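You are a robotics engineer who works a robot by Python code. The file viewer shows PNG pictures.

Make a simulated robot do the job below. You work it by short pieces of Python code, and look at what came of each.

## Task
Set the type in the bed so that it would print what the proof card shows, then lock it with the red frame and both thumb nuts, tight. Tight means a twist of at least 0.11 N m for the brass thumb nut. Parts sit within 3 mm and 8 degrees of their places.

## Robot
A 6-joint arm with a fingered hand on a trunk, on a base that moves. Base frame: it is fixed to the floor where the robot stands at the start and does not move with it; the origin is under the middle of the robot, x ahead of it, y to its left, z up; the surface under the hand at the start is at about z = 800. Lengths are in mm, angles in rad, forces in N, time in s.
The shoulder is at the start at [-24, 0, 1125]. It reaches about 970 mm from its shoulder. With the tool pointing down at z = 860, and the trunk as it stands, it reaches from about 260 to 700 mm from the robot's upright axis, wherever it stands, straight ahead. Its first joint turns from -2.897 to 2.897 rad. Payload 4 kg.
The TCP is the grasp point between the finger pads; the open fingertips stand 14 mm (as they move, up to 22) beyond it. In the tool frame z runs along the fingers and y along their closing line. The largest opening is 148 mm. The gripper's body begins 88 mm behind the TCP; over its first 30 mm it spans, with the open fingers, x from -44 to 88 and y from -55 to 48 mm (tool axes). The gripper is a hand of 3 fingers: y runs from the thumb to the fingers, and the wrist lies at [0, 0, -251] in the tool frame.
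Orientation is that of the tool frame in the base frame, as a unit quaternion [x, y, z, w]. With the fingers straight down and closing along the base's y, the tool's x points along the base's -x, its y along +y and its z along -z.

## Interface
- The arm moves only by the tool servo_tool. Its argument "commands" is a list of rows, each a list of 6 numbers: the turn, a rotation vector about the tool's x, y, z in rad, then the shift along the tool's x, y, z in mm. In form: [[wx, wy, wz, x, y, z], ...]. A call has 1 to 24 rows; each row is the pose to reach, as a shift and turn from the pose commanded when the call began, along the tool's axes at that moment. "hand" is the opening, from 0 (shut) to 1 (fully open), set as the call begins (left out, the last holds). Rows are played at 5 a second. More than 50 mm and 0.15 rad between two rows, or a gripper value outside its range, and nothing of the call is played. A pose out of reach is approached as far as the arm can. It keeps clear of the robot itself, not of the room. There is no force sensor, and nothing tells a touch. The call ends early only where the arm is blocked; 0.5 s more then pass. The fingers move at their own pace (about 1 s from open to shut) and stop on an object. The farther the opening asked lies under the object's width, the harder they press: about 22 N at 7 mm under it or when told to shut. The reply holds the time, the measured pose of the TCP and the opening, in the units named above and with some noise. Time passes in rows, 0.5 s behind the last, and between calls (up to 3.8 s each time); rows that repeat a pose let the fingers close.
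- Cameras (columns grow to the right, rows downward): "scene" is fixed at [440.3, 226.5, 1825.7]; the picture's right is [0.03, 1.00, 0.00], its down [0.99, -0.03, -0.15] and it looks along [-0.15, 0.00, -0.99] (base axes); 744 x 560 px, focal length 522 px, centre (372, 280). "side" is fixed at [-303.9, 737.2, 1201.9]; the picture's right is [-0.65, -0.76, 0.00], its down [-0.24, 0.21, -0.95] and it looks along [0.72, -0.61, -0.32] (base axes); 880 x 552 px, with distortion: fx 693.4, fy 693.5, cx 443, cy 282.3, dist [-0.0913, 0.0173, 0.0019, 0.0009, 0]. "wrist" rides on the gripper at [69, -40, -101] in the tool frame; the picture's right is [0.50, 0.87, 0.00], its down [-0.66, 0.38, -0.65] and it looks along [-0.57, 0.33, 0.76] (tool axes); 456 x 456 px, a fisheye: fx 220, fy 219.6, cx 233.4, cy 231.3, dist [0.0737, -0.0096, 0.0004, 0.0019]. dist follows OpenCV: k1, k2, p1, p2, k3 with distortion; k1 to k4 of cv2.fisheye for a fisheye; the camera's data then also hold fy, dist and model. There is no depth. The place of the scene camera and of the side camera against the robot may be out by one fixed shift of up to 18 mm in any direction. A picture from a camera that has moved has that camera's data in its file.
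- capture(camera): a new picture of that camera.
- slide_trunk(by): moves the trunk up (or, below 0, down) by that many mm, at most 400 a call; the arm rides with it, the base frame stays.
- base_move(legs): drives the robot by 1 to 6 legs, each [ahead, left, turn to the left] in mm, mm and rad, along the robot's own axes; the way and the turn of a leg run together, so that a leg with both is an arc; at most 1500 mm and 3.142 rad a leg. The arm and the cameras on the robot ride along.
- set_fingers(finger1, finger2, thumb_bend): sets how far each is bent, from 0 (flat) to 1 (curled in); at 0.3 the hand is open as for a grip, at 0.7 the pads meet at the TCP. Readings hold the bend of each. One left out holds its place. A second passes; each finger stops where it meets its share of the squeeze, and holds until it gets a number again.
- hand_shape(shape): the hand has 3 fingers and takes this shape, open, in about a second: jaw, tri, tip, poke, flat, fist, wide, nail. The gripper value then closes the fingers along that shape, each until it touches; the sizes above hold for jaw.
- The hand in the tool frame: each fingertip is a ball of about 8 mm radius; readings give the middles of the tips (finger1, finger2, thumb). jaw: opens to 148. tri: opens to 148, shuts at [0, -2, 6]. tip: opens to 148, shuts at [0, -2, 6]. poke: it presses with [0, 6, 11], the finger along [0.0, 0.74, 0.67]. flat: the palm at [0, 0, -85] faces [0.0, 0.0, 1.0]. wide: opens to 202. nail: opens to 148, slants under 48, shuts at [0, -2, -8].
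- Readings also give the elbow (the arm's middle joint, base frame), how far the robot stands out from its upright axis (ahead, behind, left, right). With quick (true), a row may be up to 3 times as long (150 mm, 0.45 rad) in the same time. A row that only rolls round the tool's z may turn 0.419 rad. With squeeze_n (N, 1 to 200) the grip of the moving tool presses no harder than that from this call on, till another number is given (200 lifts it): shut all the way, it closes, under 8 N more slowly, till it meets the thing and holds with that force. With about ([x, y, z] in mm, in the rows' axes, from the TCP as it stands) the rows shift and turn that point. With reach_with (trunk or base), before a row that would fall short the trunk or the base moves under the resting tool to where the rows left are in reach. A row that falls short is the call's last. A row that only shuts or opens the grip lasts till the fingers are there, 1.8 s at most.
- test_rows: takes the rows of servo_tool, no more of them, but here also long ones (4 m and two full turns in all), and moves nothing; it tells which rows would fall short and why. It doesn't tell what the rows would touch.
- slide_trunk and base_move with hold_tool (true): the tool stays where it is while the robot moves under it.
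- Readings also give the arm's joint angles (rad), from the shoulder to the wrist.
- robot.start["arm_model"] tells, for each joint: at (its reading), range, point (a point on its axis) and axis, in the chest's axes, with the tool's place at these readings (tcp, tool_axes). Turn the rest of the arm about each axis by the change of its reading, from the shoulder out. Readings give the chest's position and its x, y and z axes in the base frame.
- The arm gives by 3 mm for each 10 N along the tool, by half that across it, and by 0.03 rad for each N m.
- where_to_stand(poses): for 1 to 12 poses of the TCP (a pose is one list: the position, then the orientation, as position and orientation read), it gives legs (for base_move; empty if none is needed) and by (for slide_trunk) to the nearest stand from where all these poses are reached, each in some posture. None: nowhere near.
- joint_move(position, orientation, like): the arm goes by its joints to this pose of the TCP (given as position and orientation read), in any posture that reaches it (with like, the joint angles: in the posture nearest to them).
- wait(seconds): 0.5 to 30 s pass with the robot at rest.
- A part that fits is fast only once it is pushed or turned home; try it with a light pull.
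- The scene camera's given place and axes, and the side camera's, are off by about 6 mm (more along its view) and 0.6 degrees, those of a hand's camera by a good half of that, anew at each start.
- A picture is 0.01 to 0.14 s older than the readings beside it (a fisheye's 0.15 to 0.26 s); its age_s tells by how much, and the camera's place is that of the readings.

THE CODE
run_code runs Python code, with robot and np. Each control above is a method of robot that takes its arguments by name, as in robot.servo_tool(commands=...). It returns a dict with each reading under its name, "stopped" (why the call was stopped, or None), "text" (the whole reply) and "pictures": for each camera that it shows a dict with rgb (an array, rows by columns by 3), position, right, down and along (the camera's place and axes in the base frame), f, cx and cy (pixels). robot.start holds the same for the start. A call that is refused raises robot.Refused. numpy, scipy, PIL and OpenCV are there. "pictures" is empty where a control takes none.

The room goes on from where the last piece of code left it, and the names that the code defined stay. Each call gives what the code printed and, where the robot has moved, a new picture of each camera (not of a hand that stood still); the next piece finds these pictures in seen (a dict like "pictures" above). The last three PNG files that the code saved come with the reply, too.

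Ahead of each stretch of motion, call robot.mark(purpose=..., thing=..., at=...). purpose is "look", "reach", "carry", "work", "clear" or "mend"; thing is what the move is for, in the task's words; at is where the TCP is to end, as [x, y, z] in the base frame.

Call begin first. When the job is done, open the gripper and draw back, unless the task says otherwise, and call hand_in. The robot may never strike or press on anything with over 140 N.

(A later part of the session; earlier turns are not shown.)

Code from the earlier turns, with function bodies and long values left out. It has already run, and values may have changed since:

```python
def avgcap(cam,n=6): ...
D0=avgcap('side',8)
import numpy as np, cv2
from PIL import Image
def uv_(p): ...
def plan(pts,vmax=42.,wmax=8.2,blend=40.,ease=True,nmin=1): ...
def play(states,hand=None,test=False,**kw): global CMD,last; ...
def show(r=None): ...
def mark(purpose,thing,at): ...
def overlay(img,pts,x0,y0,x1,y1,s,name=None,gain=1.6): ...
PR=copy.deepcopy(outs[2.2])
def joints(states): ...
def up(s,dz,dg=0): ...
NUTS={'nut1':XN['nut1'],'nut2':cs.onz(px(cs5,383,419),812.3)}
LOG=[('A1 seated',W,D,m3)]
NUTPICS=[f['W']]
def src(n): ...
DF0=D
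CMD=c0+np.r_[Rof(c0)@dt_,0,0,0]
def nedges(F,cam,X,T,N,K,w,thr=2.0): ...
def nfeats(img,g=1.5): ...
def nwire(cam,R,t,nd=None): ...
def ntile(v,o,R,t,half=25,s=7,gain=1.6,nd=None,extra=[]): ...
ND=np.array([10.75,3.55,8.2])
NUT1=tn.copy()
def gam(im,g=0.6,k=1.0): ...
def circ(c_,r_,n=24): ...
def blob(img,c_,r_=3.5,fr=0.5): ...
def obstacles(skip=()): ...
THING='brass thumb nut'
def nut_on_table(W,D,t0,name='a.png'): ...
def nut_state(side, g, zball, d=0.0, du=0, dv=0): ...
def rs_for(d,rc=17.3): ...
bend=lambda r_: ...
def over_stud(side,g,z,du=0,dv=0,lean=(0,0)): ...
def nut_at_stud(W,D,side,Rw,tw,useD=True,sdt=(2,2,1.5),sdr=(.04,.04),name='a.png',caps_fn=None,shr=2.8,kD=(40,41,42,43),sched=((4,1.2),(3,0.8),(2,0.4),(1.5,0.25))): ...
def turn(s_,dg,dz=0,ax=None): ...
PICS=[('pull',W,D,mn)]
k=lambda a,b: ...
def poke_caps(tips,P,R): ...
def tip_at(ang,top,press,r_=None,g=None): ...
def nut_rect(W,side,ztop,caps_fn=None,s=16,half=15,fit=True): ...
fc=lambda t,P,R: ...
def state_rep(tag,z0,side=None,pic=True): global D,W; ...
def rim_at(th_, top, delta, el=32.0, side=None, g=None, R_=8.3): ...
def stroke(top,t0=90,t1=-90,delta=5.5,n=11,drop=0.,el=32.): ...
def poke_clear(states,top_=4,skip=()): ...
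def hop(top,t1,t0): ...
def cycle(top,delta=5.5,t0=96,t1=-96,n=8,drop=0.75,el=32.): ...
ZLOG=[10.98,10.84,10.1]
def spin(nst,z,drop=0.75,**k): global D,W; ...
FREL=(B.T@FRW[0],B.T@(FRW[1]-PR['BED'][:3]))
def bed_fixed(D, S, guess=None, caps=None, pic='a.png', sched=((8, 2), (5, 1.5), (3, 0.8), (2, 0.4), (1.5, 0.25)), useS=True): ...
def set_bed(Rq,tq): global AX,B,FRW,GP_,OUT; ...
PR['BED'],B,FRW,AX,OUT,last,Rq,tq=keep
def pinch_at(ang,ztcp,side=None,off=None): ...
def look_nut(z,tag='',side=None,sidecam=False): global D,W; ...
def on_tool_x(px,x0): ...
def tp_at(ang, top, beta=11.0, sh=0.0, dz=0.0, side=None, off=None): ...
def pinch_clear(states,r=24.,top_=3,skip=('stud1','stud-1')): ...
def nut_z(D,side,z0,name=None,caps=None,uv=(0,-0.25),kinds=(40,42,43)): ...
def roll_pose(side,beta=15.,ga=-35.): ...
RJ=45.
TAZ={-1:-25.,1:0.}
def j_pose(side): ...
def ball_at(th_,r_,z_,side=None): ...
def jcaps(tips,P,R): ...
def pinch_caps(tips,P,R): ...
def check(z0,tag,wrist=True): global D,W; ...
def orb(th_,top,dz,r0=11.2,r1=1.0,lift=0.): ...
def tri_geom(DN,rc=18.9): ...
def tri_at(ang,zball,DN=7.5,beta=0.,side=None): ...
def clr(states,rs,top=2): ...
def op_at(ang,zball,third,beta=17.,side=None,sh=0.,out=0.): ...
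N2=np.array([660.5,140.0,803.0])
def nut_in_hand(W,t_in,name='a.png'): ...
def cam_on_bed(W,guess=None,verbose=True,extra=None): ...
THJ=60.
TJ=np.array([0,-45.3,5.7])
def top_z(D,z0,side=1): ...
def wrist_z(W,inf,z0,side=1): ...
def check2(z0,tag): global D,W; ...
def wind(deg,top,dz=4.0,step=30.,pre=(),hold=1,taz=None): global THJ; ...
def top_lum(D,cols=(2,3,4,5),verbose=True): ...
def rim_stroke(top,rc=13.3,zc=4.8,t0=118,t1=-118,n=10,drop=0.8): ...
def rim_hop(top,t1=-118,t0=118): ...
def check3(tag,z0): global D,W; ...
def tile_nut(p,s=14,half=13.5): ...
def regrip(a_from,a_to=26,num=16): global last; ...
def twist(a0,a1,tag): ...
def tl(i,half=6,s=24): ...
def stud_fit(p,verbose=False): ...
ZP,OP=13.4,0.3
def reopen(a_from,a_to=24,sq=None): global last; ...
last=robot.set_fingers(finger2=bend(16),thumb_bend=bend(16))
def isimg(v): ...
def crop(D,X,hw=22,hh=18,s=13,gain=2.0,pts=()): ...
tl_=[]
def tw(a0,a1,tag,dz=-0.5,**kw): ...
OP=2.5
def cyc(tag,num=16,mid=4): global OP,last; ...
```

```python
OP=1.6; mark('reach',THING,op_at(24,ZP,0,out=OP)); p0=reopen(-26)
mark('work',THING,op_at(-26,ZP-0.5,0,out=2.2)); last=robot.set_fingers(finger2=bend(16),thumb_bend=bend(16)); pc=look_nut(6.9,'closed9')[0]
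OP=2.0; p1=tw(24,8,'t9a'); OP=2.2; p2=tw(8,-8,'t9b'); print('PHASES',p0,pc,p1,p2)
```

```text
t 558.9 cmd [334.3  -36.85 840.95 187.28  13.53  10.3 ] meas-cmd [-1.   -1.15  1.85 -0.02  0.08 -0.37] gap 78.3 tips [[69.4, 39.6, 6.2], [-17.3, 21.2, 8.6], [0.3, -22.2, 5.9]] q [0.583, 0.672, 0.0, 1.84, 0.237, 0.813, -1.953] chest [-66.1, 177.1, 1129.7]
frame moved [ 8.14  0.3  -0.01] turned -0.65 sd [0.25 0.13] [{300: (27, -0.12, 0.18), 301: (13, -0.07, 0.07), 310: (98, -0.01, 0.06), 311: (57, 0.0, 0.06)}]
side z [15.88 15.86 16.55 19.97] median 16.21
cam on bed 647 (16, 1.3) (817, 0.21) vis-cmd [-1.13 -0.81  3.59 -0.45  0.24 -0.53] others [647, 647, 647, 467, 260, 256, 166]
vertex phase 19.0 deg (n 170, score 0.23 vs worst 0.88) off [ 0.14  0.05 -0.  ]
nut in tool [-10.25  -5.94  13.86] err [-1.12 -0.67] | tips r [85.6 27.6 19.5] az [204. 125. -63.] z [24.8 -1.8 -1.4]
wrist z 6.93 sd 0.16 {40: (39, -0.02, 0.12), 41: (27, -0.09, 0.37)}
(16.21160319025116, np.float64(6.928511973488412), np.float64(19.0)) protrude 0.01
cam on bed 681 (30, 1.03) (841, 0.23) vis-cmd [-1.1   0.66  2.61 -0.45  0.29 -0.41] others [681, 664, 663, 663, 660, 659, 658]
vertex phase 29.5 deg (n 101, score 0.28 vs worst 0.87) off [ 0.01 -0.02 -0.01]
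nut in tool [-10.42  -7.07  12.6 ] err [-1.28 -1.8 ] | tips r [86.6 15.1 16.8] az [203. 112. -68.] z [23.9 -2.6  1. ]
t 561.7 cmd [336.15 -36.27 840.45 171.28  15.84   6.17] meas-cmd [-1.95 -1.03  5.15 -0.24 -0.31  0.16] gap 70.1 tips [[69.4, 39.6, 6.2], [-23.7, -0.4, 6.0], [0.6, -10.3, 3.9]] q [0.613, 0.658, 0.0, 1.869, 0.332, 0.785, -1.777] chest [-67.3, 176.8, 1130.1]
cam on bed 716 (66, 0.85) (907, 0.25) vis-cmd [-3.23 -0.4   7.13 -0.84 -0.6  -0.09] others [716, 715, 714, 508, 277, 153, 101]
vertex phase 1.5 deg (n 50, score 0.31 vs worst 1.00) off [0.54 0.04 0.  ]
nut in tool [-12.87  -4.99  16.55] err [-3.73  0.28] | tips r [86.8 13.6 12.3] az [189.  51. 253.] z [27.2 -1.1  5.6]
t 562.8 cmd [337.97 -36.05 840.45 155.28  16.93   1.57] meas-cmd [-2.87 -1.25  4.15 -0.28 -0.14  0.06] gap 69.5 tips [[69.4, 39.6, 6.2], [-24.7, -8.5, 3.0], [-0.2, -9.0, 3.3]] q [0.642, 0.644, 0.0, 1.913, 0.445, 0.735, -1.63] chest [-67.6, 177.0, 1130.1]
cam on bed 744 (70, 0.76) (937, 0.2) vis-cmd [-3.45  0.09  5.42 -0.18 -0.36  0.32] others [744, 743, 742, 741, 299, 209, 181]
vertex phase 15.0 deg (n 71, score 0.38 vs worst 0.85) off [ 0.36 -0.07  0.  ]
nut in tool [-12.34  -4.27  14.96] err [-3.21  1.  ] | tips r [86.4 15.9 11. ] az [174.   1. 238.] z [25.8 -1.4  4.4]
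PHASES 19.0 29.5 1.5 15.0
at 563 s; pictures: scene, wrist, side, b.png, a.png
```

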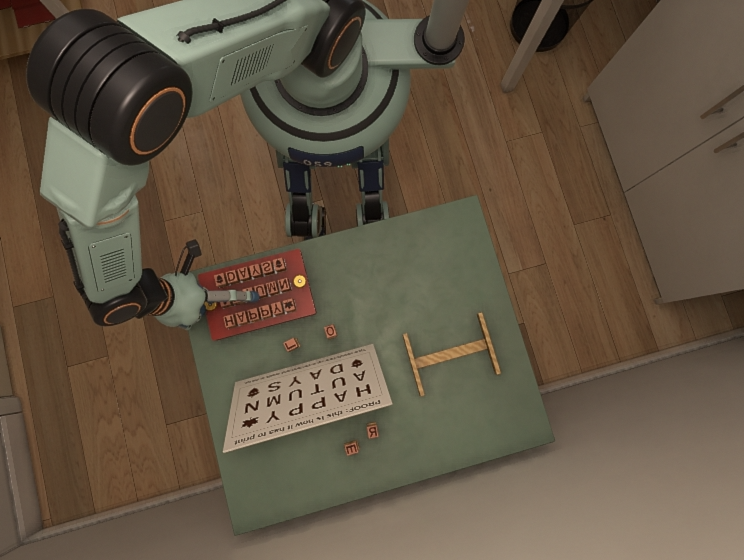

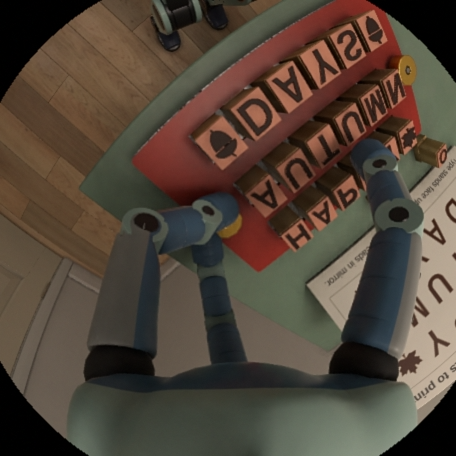

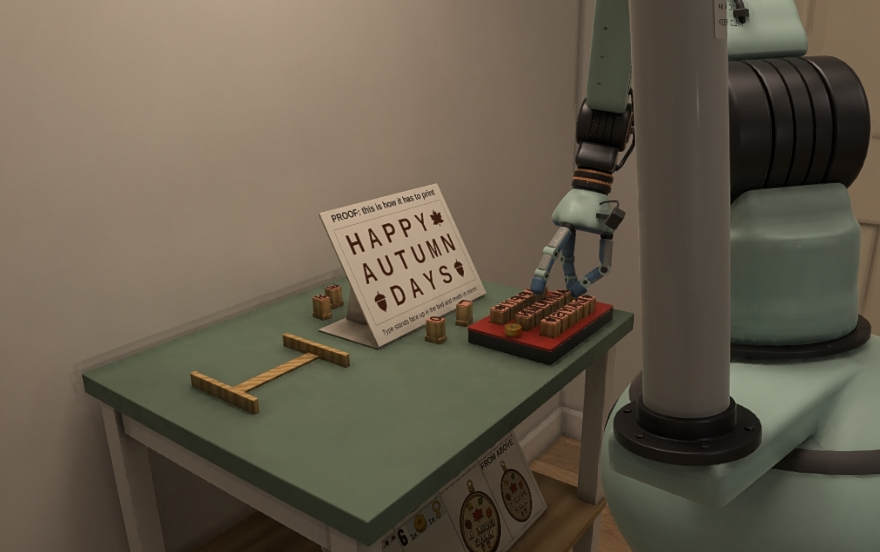

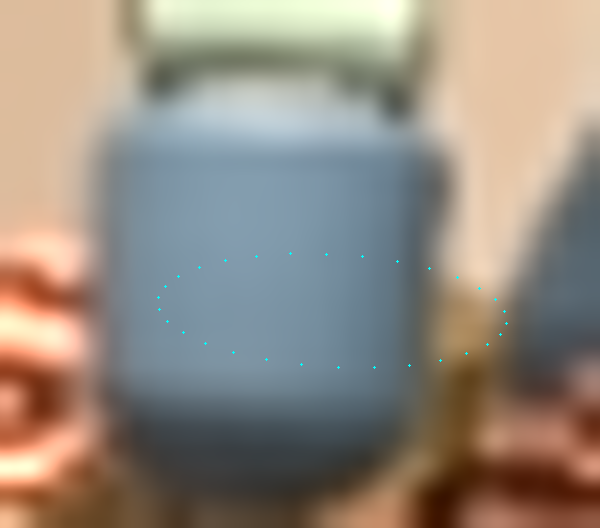

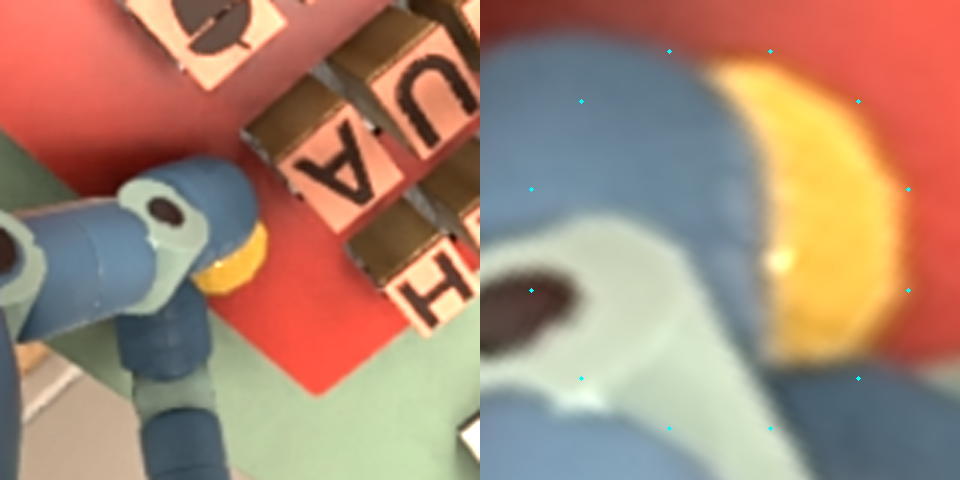

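```python
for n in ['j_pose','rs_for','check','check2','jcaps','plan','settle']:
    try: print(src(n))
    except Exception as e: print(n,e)
print('TJ',TJ,'TAZ',TAZ,'RJ',RJ,'THJ',THJ)
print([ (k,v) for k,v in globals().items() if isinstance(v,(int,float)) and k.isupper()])
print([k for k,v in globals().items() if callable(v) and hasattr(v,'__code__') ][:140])
for i in (196,199,200,204,205): print(LOG[i][0],LOG[i][1]['finger_gap'],LOG[i][1]['bend'])
print(uv_(PR['BED'][:3]))
```

```text
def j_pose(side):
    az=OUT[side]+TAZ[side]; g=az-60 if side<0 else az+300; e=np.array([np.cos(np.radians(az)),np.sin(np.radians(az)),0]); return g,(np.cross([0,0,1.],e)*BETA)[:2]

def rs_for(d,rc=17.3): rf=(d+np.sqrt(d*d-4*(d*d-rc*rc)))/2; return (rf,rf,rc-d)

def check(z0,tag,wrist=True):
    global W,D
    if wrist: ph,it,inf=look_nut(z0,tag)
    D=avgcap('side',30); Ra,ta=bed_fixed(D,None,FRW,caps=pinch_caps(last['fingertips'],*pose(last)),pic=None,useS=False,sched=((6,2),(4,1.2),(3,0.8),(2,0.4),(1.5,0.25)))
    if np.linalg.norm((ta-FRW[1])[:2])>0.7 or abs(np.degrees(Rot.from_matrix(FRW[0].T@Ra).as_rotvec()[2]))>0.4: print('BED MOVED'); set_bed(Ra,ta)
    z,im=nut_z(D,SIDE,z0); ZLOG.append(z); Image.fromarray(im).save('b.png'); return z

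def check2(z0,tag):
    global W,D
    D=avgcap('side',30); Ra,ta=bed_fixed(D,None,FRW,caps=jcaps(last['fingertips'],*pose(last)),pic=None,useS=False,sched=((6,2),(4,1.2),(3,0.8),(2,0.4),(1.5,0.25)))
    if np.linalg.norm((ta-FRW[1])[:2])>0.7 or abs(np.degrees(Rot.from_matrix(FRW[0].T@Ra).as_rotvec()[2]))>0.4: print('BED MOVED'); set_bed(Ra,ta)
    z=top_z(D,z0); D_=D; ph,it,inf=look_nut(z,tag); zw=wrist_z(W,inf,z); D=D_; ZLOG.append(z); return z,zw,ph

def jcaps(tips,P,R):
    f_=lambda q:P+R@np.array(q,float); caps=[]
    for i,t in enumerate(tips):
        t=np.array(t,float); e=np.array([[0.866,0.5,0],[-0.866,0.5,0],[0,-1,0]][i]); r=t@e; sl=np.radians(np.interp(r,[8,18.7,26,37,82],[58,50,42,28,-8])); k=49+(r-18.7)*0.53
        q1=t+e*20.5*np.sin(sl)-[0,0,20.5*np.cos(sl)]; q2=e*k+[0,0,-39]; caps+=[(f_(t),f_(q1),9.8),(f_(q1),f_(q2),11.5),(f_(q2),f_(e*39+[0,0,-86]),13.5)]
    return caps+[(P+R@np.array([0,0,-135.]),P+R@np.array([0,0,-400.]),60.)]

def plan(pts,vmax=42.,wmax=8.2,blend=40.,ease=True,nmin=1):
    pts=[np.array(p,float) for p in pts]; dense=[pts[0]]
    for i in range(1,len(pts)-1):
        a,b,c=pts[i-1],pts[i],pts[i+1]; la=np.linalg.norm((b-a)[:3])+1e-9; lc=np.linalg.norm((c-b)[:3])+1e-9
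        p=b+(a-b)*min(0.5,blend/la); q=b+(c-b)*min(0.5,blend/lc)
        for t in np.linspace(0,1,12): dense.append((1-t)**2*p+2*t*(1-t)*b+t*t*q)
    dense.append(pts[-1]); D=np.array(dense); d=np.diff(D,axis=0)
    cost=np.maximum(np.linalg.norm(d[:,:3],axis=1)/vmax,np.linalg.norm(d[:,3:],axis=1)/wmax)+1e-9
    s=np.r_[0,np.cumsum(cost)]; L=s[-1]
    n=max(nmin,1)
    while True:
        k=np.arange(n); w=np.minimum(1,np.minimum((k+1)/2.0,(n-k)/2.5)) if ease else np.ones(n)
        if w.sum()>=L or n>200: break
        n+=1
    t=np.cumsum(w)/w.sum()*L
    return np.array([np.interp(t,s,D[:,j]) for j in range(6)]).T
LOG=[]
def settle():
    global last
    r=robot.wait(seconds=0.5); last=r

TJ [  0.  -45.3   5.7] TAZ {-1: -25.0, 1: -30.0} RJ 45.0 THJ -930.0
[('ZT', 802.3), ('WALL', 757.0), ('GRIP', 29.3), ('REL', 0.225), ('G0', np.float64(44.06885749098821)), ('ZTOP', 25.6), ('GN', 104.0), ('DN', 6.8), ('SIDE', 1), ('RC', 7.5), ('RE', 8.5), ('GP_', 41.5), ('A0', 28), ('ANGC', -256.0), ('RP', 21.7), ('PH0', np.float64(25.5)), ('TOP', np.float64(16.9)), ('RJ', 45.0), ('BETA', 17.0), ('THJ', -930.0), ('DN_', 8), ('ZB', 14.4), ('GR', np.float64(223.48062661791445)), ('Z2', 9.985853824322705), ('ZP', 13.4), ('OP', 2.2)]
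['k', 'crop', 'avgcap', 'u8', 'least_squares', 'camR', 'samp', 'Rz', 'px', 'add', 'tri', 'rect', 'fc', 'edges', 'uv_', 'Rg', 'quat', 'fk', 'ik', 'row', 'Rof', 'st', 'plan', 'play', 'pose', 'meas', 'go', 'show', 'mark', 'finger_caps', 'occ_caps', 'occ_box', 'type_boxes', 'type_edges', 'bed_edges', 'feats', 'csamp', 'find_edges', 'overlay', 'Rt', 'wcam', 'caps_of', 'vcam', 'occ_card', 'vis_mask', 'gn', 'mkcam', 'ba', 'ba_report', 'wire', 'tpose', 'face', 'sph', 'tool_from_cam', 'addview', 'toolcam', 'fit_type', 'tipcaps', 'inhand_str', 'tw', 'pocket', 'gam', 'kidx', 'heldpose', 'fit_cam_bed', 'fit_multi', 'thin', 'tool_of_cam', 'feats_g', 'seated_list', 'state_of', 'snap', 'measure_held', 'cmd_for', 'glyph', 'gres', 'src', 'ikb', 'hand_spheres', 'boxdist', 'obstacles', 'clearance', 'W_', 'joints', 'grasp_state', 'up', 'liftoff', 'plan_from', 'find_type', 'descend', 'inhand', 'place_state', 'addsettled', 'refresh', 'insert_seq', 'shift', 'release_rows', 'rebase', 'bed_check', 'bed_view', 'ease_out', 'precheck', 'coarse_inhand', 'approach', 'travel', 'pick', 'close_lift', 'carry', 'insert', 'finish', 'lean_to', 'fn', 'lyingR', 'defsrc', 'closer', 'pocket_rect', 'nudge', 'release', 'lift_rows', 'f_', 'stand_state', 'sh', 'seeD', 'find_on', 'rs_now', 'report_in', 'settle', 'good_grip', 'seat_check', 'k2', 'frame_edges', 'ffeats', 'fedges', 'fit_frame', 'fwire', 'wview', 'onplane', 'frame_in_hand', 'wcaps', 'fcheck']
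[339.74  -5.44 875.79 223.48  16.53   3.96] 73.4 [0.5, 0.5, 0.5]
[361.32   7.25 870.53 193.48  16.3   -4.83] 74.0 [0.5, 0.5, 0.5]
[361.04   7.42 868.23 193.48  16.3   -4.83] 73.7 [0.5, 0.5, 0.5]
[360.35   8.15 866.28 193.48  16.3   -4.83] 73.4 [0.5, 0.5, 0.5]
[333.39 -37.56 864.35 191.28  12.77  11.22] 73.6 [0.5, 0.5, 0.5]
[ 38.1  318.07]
at 563 s; pictures: none, as the robot has not moved
```

```python
TOP2=16.2
AOFF=np.array([-1.0,-0.9,1.8])
hv=ball_at(118,14.5,TOP2+21)
print(hv, ball_at(118,14.5,28.9), LOG[204][0])
path=plan([CMD,up(CMD,26),up(hv,3),hv],blend=12.)
print(len(path),clr(path,(80,26,26),3),joints(path)); print(clr([hv,ball_at(118,14.5,TOP2+12.5)],(45,45,45),3))
print(np.round(path,1))
```

```text
[361.43   7.02 875.03 193.28  16.28  -4.89] [361.43   7.02 866.73 193.28  16.28  -4.89] [360.35   8.15 866.28 193.48  16.3   -4.83]
7 [('(1, 0)', 9.7), ('(0, 0)', 10.1), ('(2, 0)', 14.9)] j4 1.91..2.02 j5 0.44..0.61 j6 0.66..0.76 j7 -2.36..-1.63 err 0.0
[('(1, 0)', 5.9), ('(0, 0)', 13.4), ('(1, 2)', 14.3)]
[[338.2 -35.5 859.3 155.7  16.9   1.5]
 [342.7 -27.3 868.7 163.   16.8   0.3]
 [347.2 -19.  871.  170.3  16.7  -1. ]
 [351.7 -10.8 873.2 177.6  16.5  -2.2]
 [356.2  -2.5 875.5 184.8  16.4  -3.5]
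 [359.8   4.1 876.9 190.7  16.3  -4.4]
 [361.4   7.  875.  193.3  16.3  -4.9]]
at 563 s; pictures: none, as the robot has not moved
```

```python
mark('mend',THING,hv)
last=robot.set_fingers(finger2=bend(26),thumb_bend=bend(26))
play(list(path)+[hv]); show(); r_=check3('hoverJ3',7.0); print(r_,'protrude %.2f'%stud_fit(PICS[-1])[0])
```

```text
t 566.2 cmd [361.43   7.02 875.03 193.28  16.28  -4.89] meas-cmd [-1.43 -1.52  0.37 -0.15  0.06 -0.21] gap 81.1 tips [[69.4, 39.6, 6.2], [-23.7, 13.3, 6.2], [0.5, -27.3, 6.0]] q [0.574, 0.522, 0.0, 2.032, 0.616, 0.653, -2.379] chest [-66.4, 177.4, 1129.1]
frame moved [ 8.29  0.26 -0.01] turned -0.7 sd [0.25 0.13] [{300: (27, -0.1, 0.2), 301: (18, -0.04, 0.06), 310: (98, -0.01, 0.07), 311: (57, 0.01, 0.07)}]
side z [6.61 6.77 6.79 6.68] median 6.72
cam on bed 820 (133, 0.32) (1028, 0.23) vis-cmd [-1.18  0.11  1.73 -0.33  0.02 -0.08] others [820, 819, 818, 784, 554, 553, 296]
vertex phase 17.5 deg (n 186, score 0.18 vs worst 0.93) off [ 0.43 -0.03  0.01]
nut in tool [  6.69 -67.17  30.47] err [ 15.83 -61.9 ] | tips r [113.8  76.2  31.6] az [183. 126. 138.] z [45.3 37.6 25.9]
wrist z 7.21 sd 0.19 {40: (40, -0.18, 0.18), 41: (32, -0.52, 0.52), 42: (4, 1.33, 1.33)}
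(6.723567502493218, np.float64(7.212082510245978), np.float64(17.5)) protrude 0.07
at 566 s; pictures: scene, wrist, side, a.png, b.png
```

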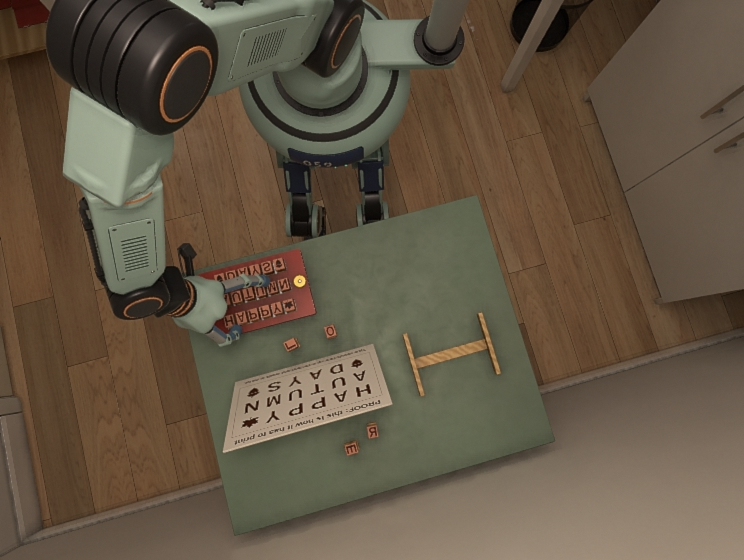

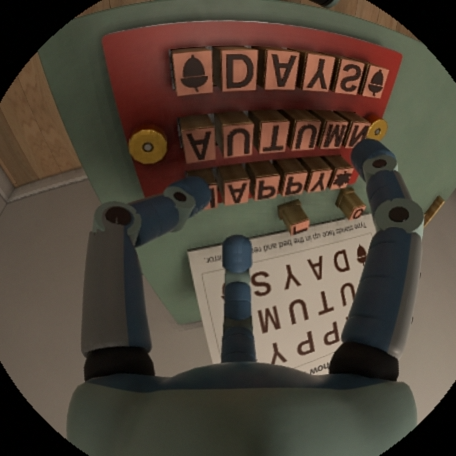

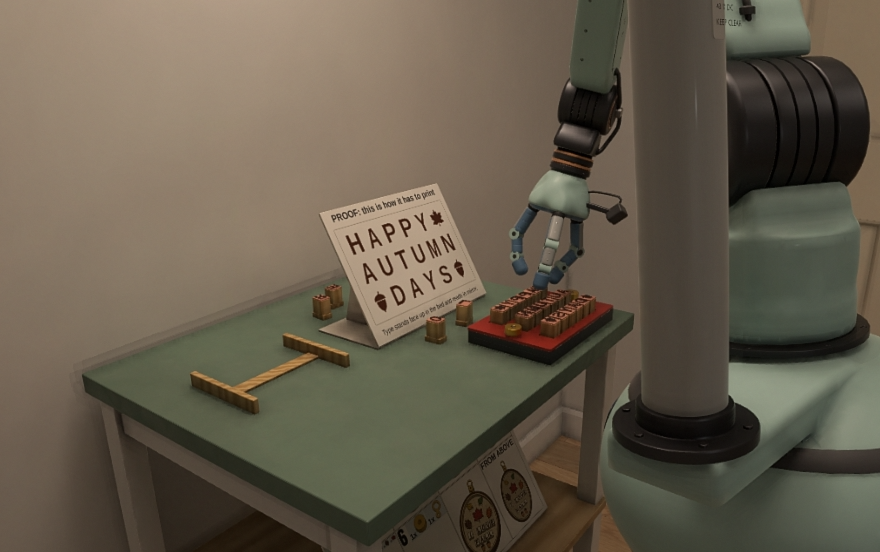

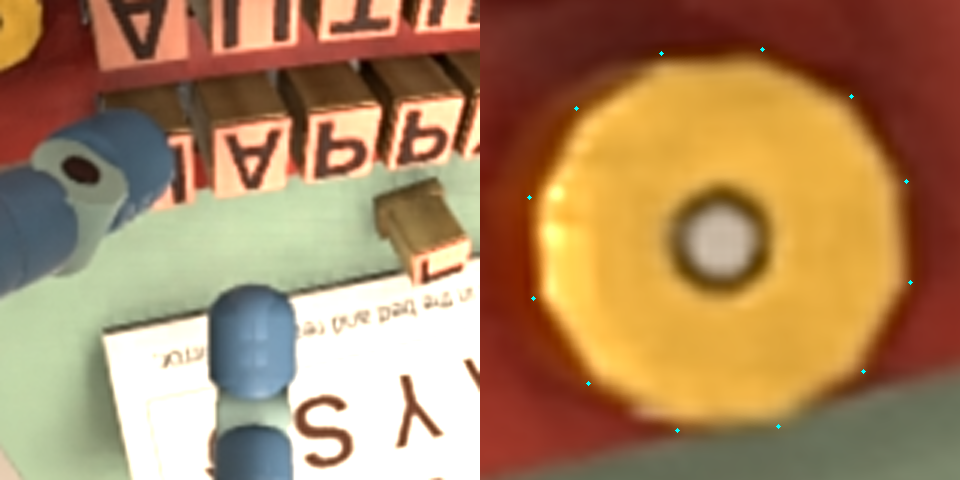

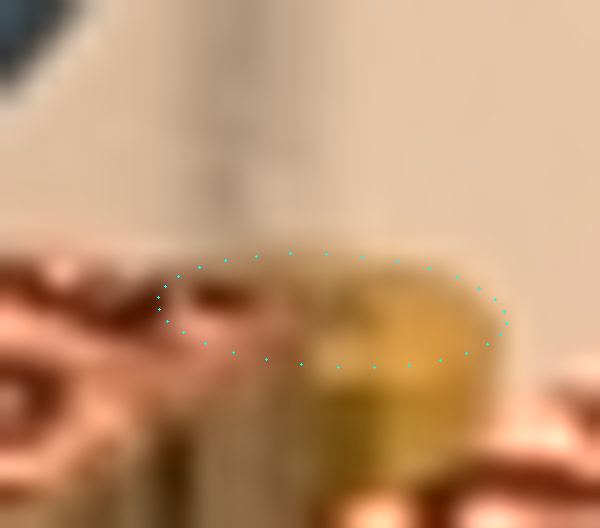

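```python
AOFF=np.array([-1.0,-0.3,1.7]); TOP2=16.1
rows=[ball_at(118,14.5,TOP2+18),ball_at(118,14.5,TOP2+12.5)]+rim_stroke(TOP2,zc=4.3,t0=114,t1=-112,n=8,drop=0.2)+rim_hop(TOP2,t1=-112,t0=114); rows+=[rows[-1]]
print(clr(rows,(45,45,45),3))
mark('work',THING,rows[-1]); play(rows,hand=0.5,squeeze_n=200); show(); r_=check3('rim5',7.0); print(r_,'protrude %.2f'%stud_fit(PICS[-1])[0]); print(ZLOG)
```

```text
[('(1, 0)', 5.8), ('(1, 1)', 5.9), ('(1, 2)', 5.9)]
t 569.8 cmd [362.07   5.64 866.53 193.28  16.28  -4.89] meas-cmd [-1.57 -2.44 -1.73 -0.15  0.06 -0.21] gap 74.0 tips [[38.9, 22.5, 5.7], [-39.2, 21.5, 5.8], [-0.2, -44.7, 5.9]] q [0.572, 0.552, 0.0, 2.019, 0.627, 0.639, -2.393] chest [-66.4, 177.5, 1129.1]
frame moved [ 7.33  0.57 -0.01] turned -0.63 sd [0.25 0.13] [{300: (27, -0.12, 0.16), 301: (17, -0.06, 0.08), 310: (98, -0.01, 0.03), 311: (59, 0.0, 0.08)}]
BED MOVED
bed [318.12  41.61 820.94  13.44] AX [338.11 -42.03 820.94] check 0.00010242624060577585
side z [6.88 7.03 6.4  6.54] median 6.71
cam on bed 760 (162, 0.43) (877, 0.22) vis-cmd [ 0.43 -0.46 -0.89 -0.3  -0.31  0.31] others [760, 756, 748, 526, 524, 320, 175]
vertex phase 10.5 deg (n 160, score 0.47 vs worst 1.03) off [ 0.42 -0.06  0.  ]
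nut in tool [  9.2  -61.26  21.11] err [ 18.34 -55.98] | tips r [81.4 89.3 14.9] az [171. 117. 110.] z [29.7 28.9 10.1]
wrist z 6.95 sd 0.19 {40: (33, -0.21, 0.3), 41: (30, -0.21, 0.25), 42: (1, 1.79, 1.79)}
(6.7088931750480505, np.float64(6.954542359959191), np.float64(10.5)) protrude -1.93
[10.98, 10.84, 10.1, np.float64(9.045013381438139), np.float64(5.922929779724541), np.float64(8.754236550022028), np.float64(7.736067780248163), np.float64(7.227614158446045), np.float64(7.032634587060556), np.float64(7.015390302926221), np.float64(6.90757409892467), np.float64(7.000567911628195), np.float64(11.375913906914434), np.float64(9.213830223950708), np.float64(9.159142317523106), np.float64(11.565638515777891)]
at 570 s; pictures: scene, wrist, side, a.png, b.png
```

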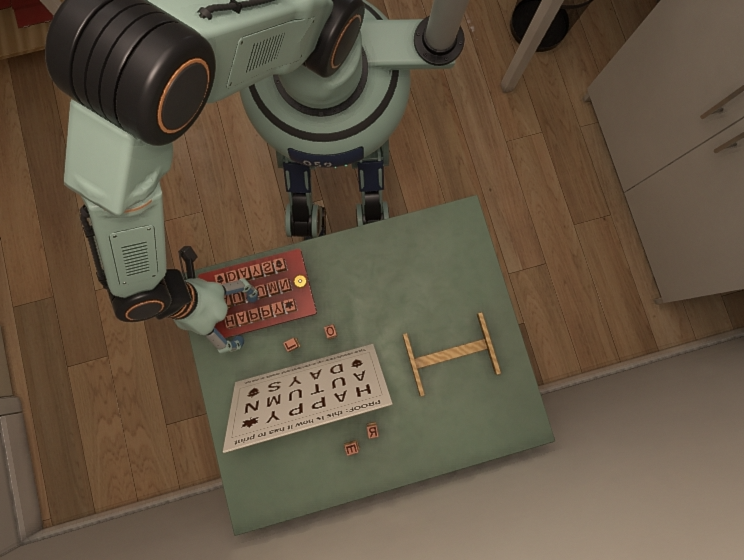

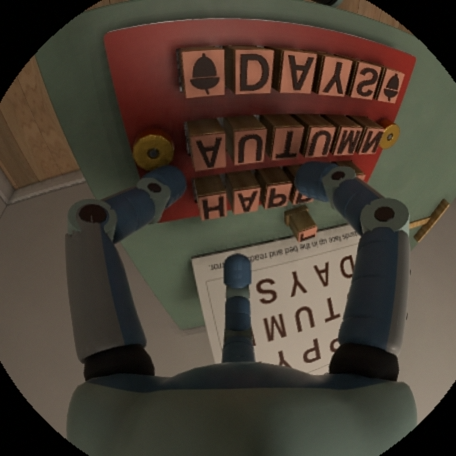

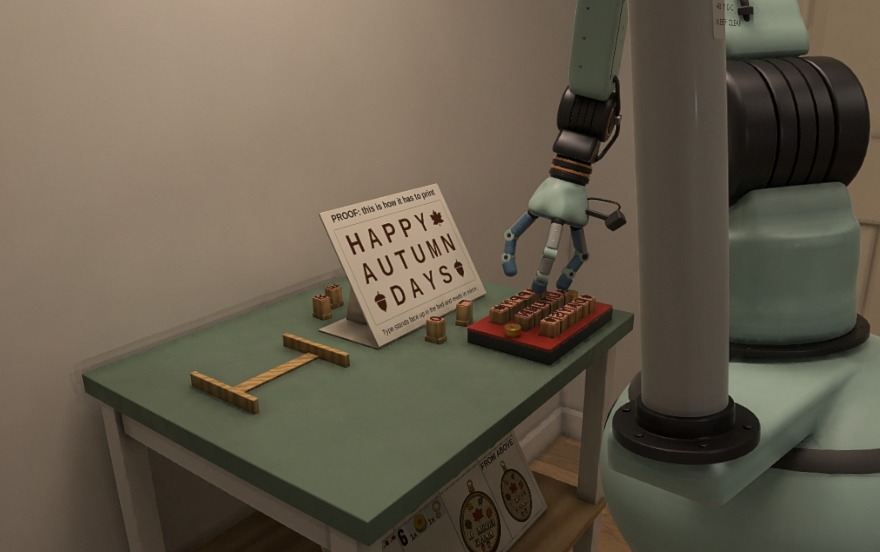

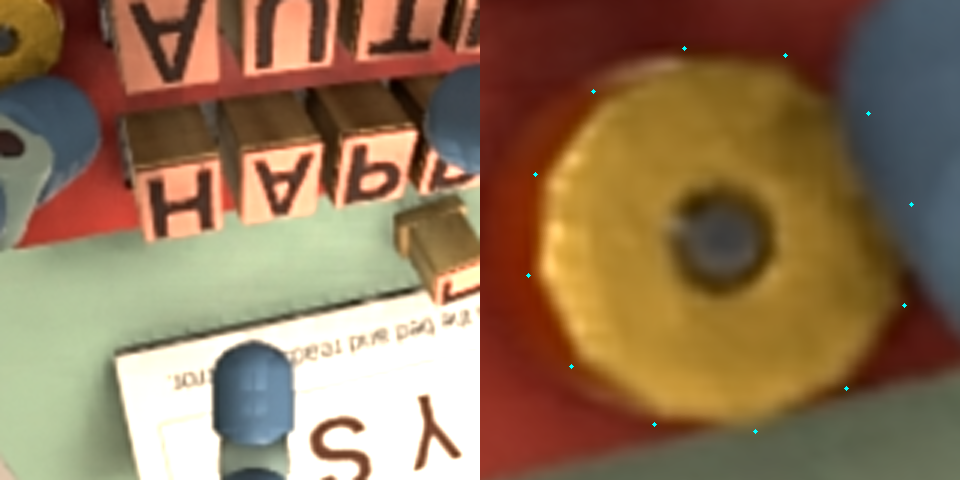

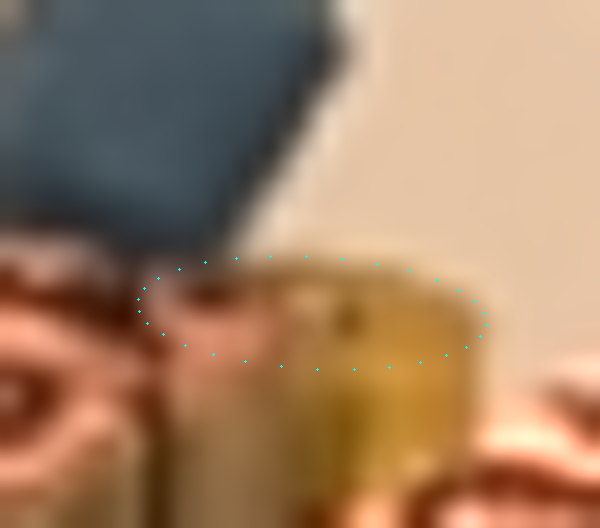

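```python
W=avgcap('wrist',48); W['rd']=last
ph,im,inf=nut_rect(W,1,6.9+ND[2],caps_fn=jcaps); PICS.append(('rim5b',W,None,last,6.9,ph,inf,CMD.copy()))
ids=[i for i,p in enumerate(PICS) if p[0] in('rim3','rim4','hoverJ3','rim5b')]
Image.fromarray(np.hstack([tile_nut(PICS[i],s=12) for i in ids])).save('a.png')
Image.fromarray(np.hstack([tl(i) for i in ids])).save('b.png')
```

```text
cam on bed 763 (163, 0.44) (883, 0.22) vis-cmd [ 0.44 -0.47 -0.91 -0.31 -0.3   0.32] others [763, 758, 747, 523, 523, 319, 177]
vertex phase 10.5 deg (n 160, score 0.50 vs worst 1.07) off [ 0.43 -0.01  0.01]
at 570 s; pictures: a.png, b.png
```

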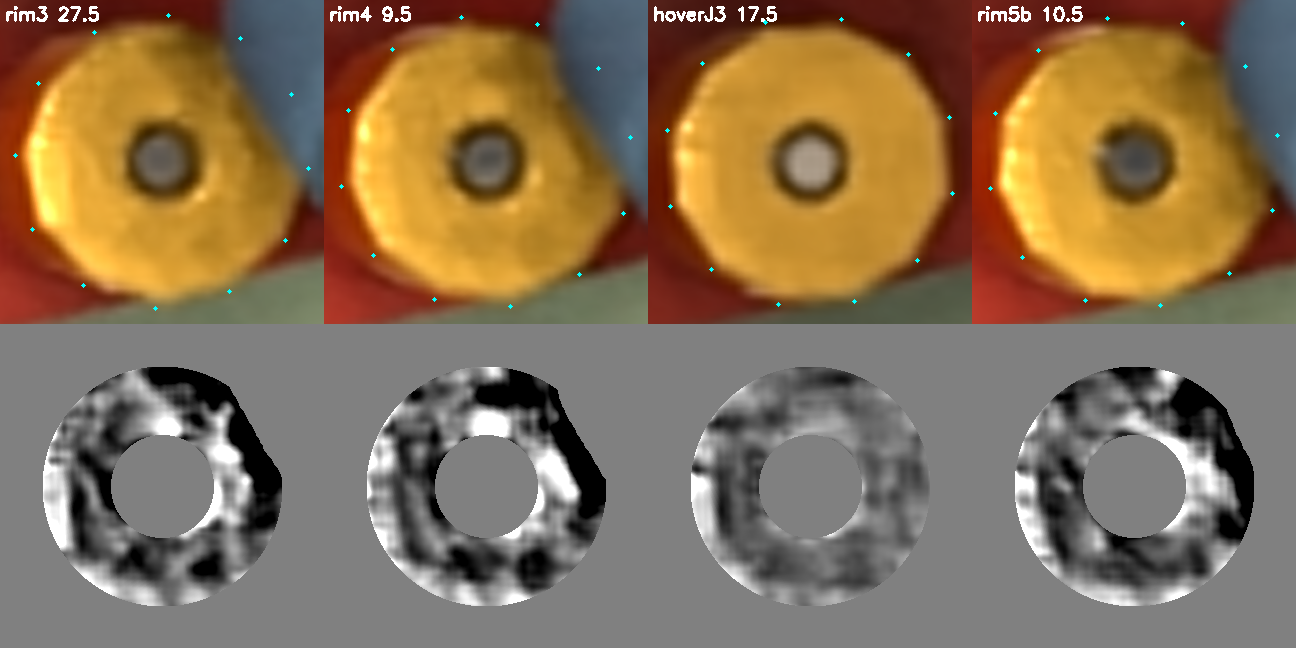

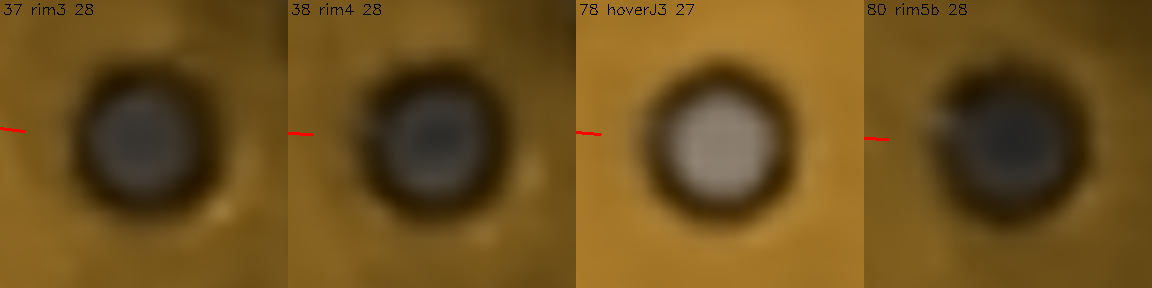

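```python
AOFF=np.array([-0.5,-0.3,1.3])
def rim(tag,zc=4.3,t0=114,t1=-112,n=8,rc=13.3):
    rows=rim_stroke(TOP2,rc=rc,zc=zc,t0=t0,t1=t1,n=n,drop=0.2)+[ball_at(t1,15,TOP2+10.5),ball_at(180,6,TOP2+15),ball_at(118,17,TOP2+16)]; rows+=[rows[-1]]
    mark('work',THING,rows[-1]); play(rows); show(); r_=check3(tag,7.0); print(r_,'protrude %.2f'%stud_fit(PICS[-1])[0]); return r_
r_=rim('rim6',t1=-100)
```

```text
t 572.9 cmd [363.22   9.44 870.43 193.44  16.29  -4.85] meas-cmd [-1.12 -1.84 -1.03 -0.3   0.05 -0.25] gap 74.0 tips [[38.9, 22.5, 5.7], [-39.2, 21.5, 5.8], [-0.2, -44.7, 5.9]] q [0.567, 0.536, 0.0, 2.025, 0.62, 0.646, -2.377] chest [-66.5, 177.4, 1129.1]
frame moved [ 7.36  0.07 -0.01] turned -0.99 sd [0.25 0.13] [{300: (27, -0.1, 0.19), 301: (18, -0.02, 0.08), 310: (97, -0.01, 0.04), 311: (59, 0.03, 0.07)}]
side z [7.   7.07 7.32 6.82] median 7.04
cam on bed 753 (174, 0.42) (892, 0.22) vis-cmd [-2.13 -0.84  0.6  -0.18 -0.39  0.48] others [753, 749, 745, 374, 322, 319, 152]
vertex phase 8.5 deg (n 183, score 0.17 vs worst 0.90) off [0.43 0.01 0.01]
nut in tool [  6.96 -65.43  25.62] err [ 16.1  -60.16] | tips r [84.8 90.6 16.1] az [172. 119. 123.] z [35.1 34.2 15.5]
wrist z 7.23 sd 0.18 {40: (41, -0.2, 0.23), 41: (31, -0.43, 0.43), 42: (1, 1.7, 1.7)}
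(7.03718459364217, np.float64(7.226380435740225), np.float64(8.5)) protrude -0.12
at 573 s; pictures: scene, wrist, side, a.png, b.png
```

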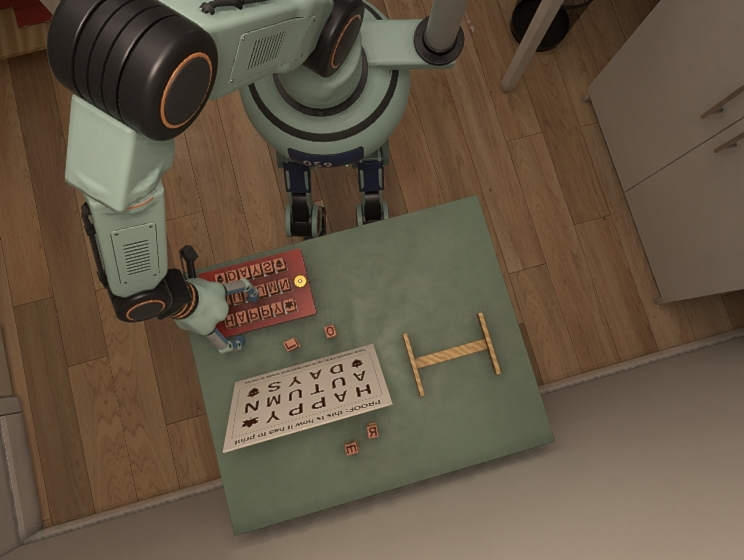

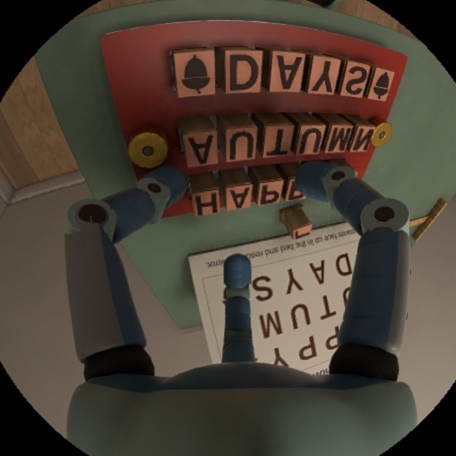

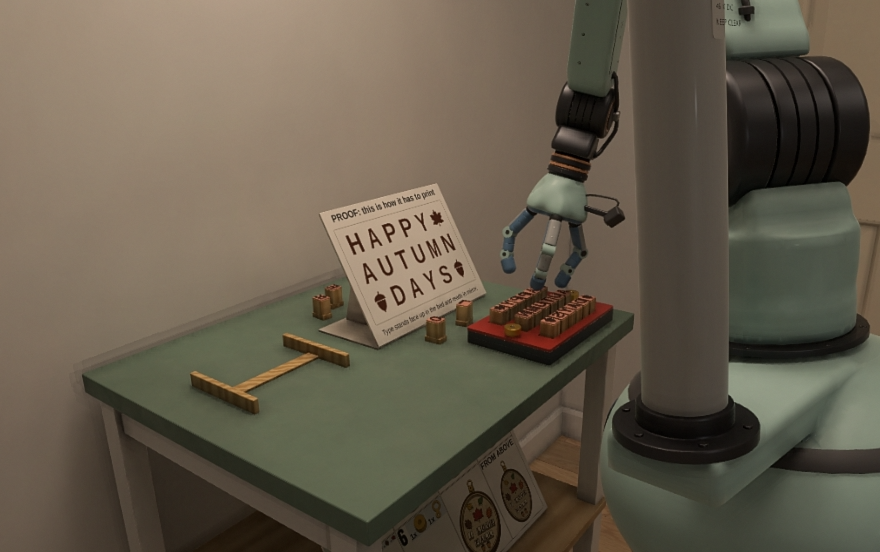

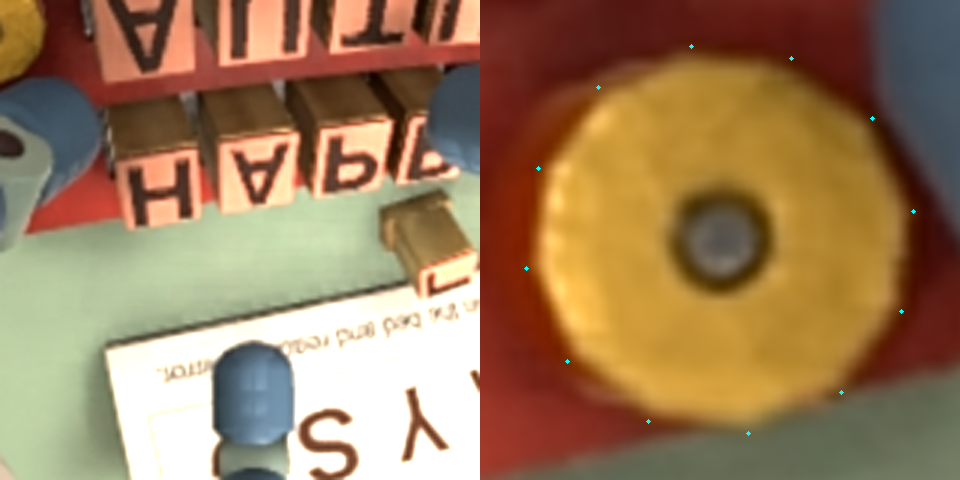

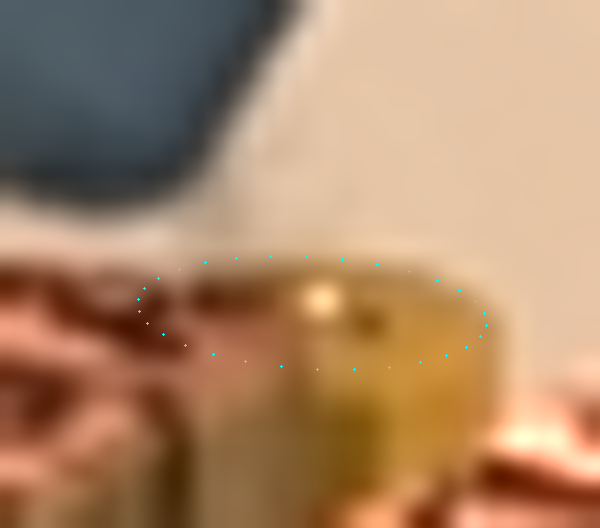

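```python
AOFF=np.array([-1.0,-0.5,1.5])
rows=[ball_at(120,12.8,TOP2+8.5),ball_at(119,12.0,TOP2+3.5),ball_at(110,11.8,TOP2+1.2),ball_at(85,11.8,TOP2+1.0),ball_at(58,11.8,TOP2+1.0)]; rows+=[rows[-1]]*2
print(clr([up(r_,3) for r_ in rows],(45,45,45),3))
mark('work',THING,rows[-1]); play(rows); show(); r_=check3('heavy',7.0); print(r_)
```

```text
[('(1, 2)', 5.6), ('(1, 0)', 5.9), ('bed', 7.5)]
t 574.7 cmd [362.17  -5.36 855.23 193.44  16.29  -4.85] meas-cmd [-1.67  2.26  2.87 -0.42  0.04 -0.27] gap 68.7 tips [[38.9, 22.5, 5.7], [-39.2, 21.5, 5.8], [-0.3, -37.3, 5.6]] q [0.588, 0.576, 0.0, 2.004, 0.628, 0.639, -2.409] chest [-65.6, 177.8, 1129.4]
frame moved [ 7.22 -0.02 -0.01] turned -1.0 sd [0.25 0.13] [{300: (27, -0.06, 0.21), 301: (18, -0.0, 0.08), 310: (97, -0.02, 0.04), 311: (58, -0.0, 0.07)}]
side z [7.13 7.09 7.26 6.8 ] median 7.11
cam on bed 760 (147, 0.31) (883, 0.19) vis-cmd [ 0.01  3.79  3.48 -0.14 -0.2   0.34] others [760, 760, 760, 759, 755, 329, 195]
vertex phase 6.5 deg (n 136, score 0.39 vs worst 1.00) off [ 0.39 -0.11 -0.  ]
nut in tool [ 11.19 -52.98  16.29] err [ 20.33 -47.7 ] | tips r [74.5 85.  16.6] az [172. 113. 106.] z [22.8 22.   5.5]
wrist z 6.69 sd 0.20 {40: (24, -0.12, 0.28), 41: (31, 0.03, 0.16)}
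(7.110678497594426, np.float64(6.691077969866683), np.float64(6.5))
at 575 s; pictures: scene, wrist, side, a.png, b.png
```

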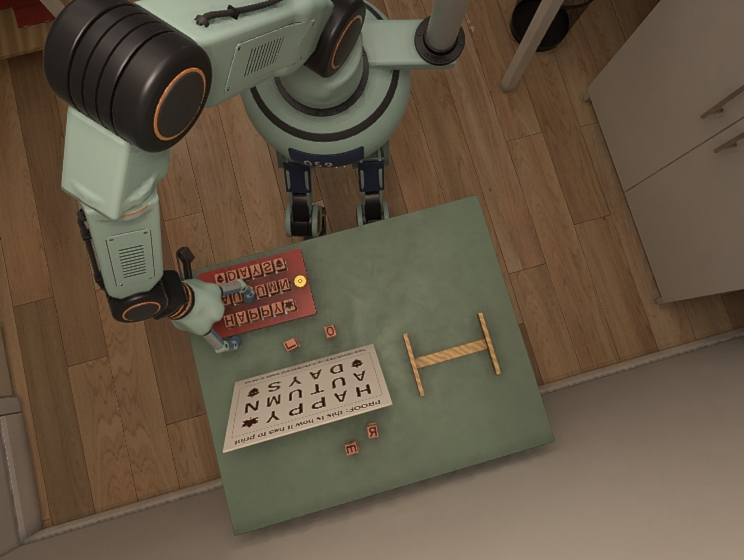

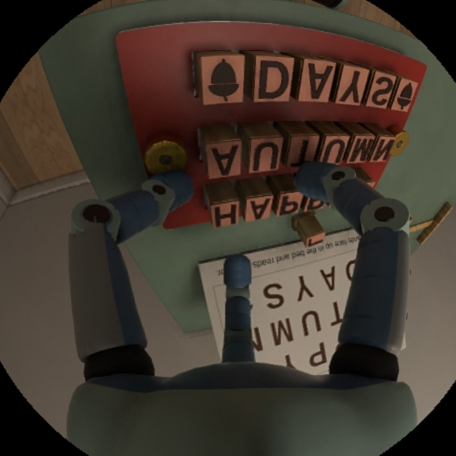

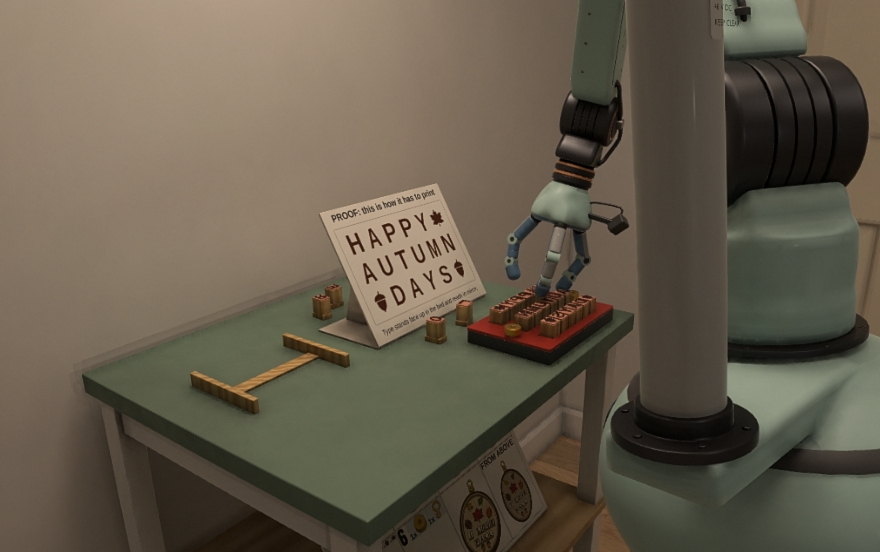

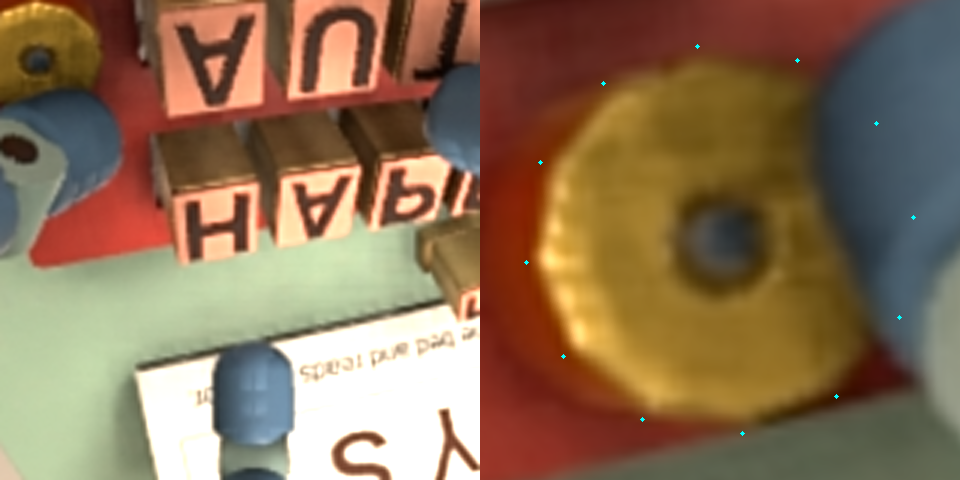

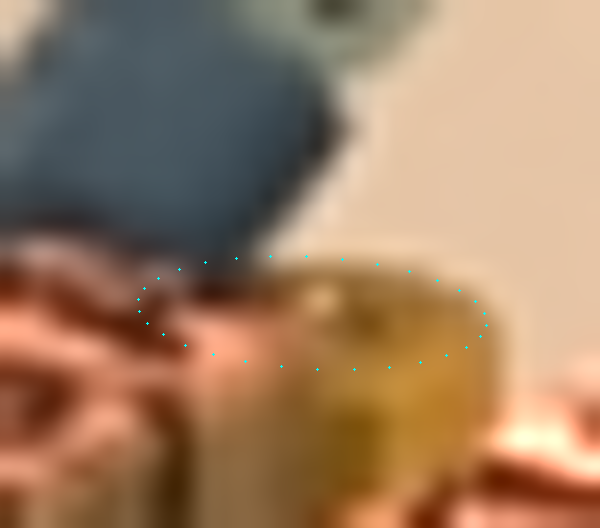

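```python
def ball_uv(u_,v_,z_): return ball_at(np.degrees(np.arctan2(v_,u_)),np.hypot(u_,v_),z_)
rows=[ball_uv(8.0,11.0,TOP2+0.3),ball_uv(10.0,12.0,TOP2-0.3)]; rows+=[rows[-1]]*2
mark('work',THING,rows[-1]); play(rows); show(); r_=check3('heavy2',7.0); print(r_)
```

```text
t 576.2 cmd [364.98  -8.54 853.93 193.44  16.29  -4.85] meas-cmd [-2.08 -1.76  2.07 -0.19  0.05 -0.24] gap 77.4 tips [[39.4, 23.5, 5.2], [-39.2, 21.5, 5.8], [-0.4, -47.8, 5.7]] q [0.595, 0.59, 0.0, 1.981, 0.621, 0.646, -2.412] chest [-66.5, 176.9, 1129.9]
frame moved [ 7.25 -0.03 -0.01] turned -0.98 sd [0.25 0.13] [{300: (27, -0.06, 0.21), 301: (16, -0.0, 0.07), 310: (97, -0.01, 0.05), 311: (58, -0.0, 0.06)}]
side z [10.04 10.41 10.81 14.26] median 10.61
cam on bed 770 (142, 0.21) (831, 0.18) vis-cmd [-0.2  -0.27  2.1  -0.05 -0.23  0.32] others [770, 766, 323, 303, 298, 190, 124]
vertex phase 23.0 deg (n 148, score 0.12 vs worst 0.87) off [0.4  0.05 0.01]
nut in tool [ 15.72 -46.19  15.55] err [ 24.86 -40.91] | tips r [68.  82.9 16.7] az [170. 108.  45.] z [20.8 19.3 -0.3]
wrist z 7.13 sd 0.17 {40: (27, -0.22, 0.22), 41: (32, -0.26, 0.26), 42: (1, 1.7, 1.7)}
(10.612622828203436, np.float64(7.12860998149597), np.float64(23.0))
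at 576 s; pictures: scene, wrist, side, a.png, b.png
```

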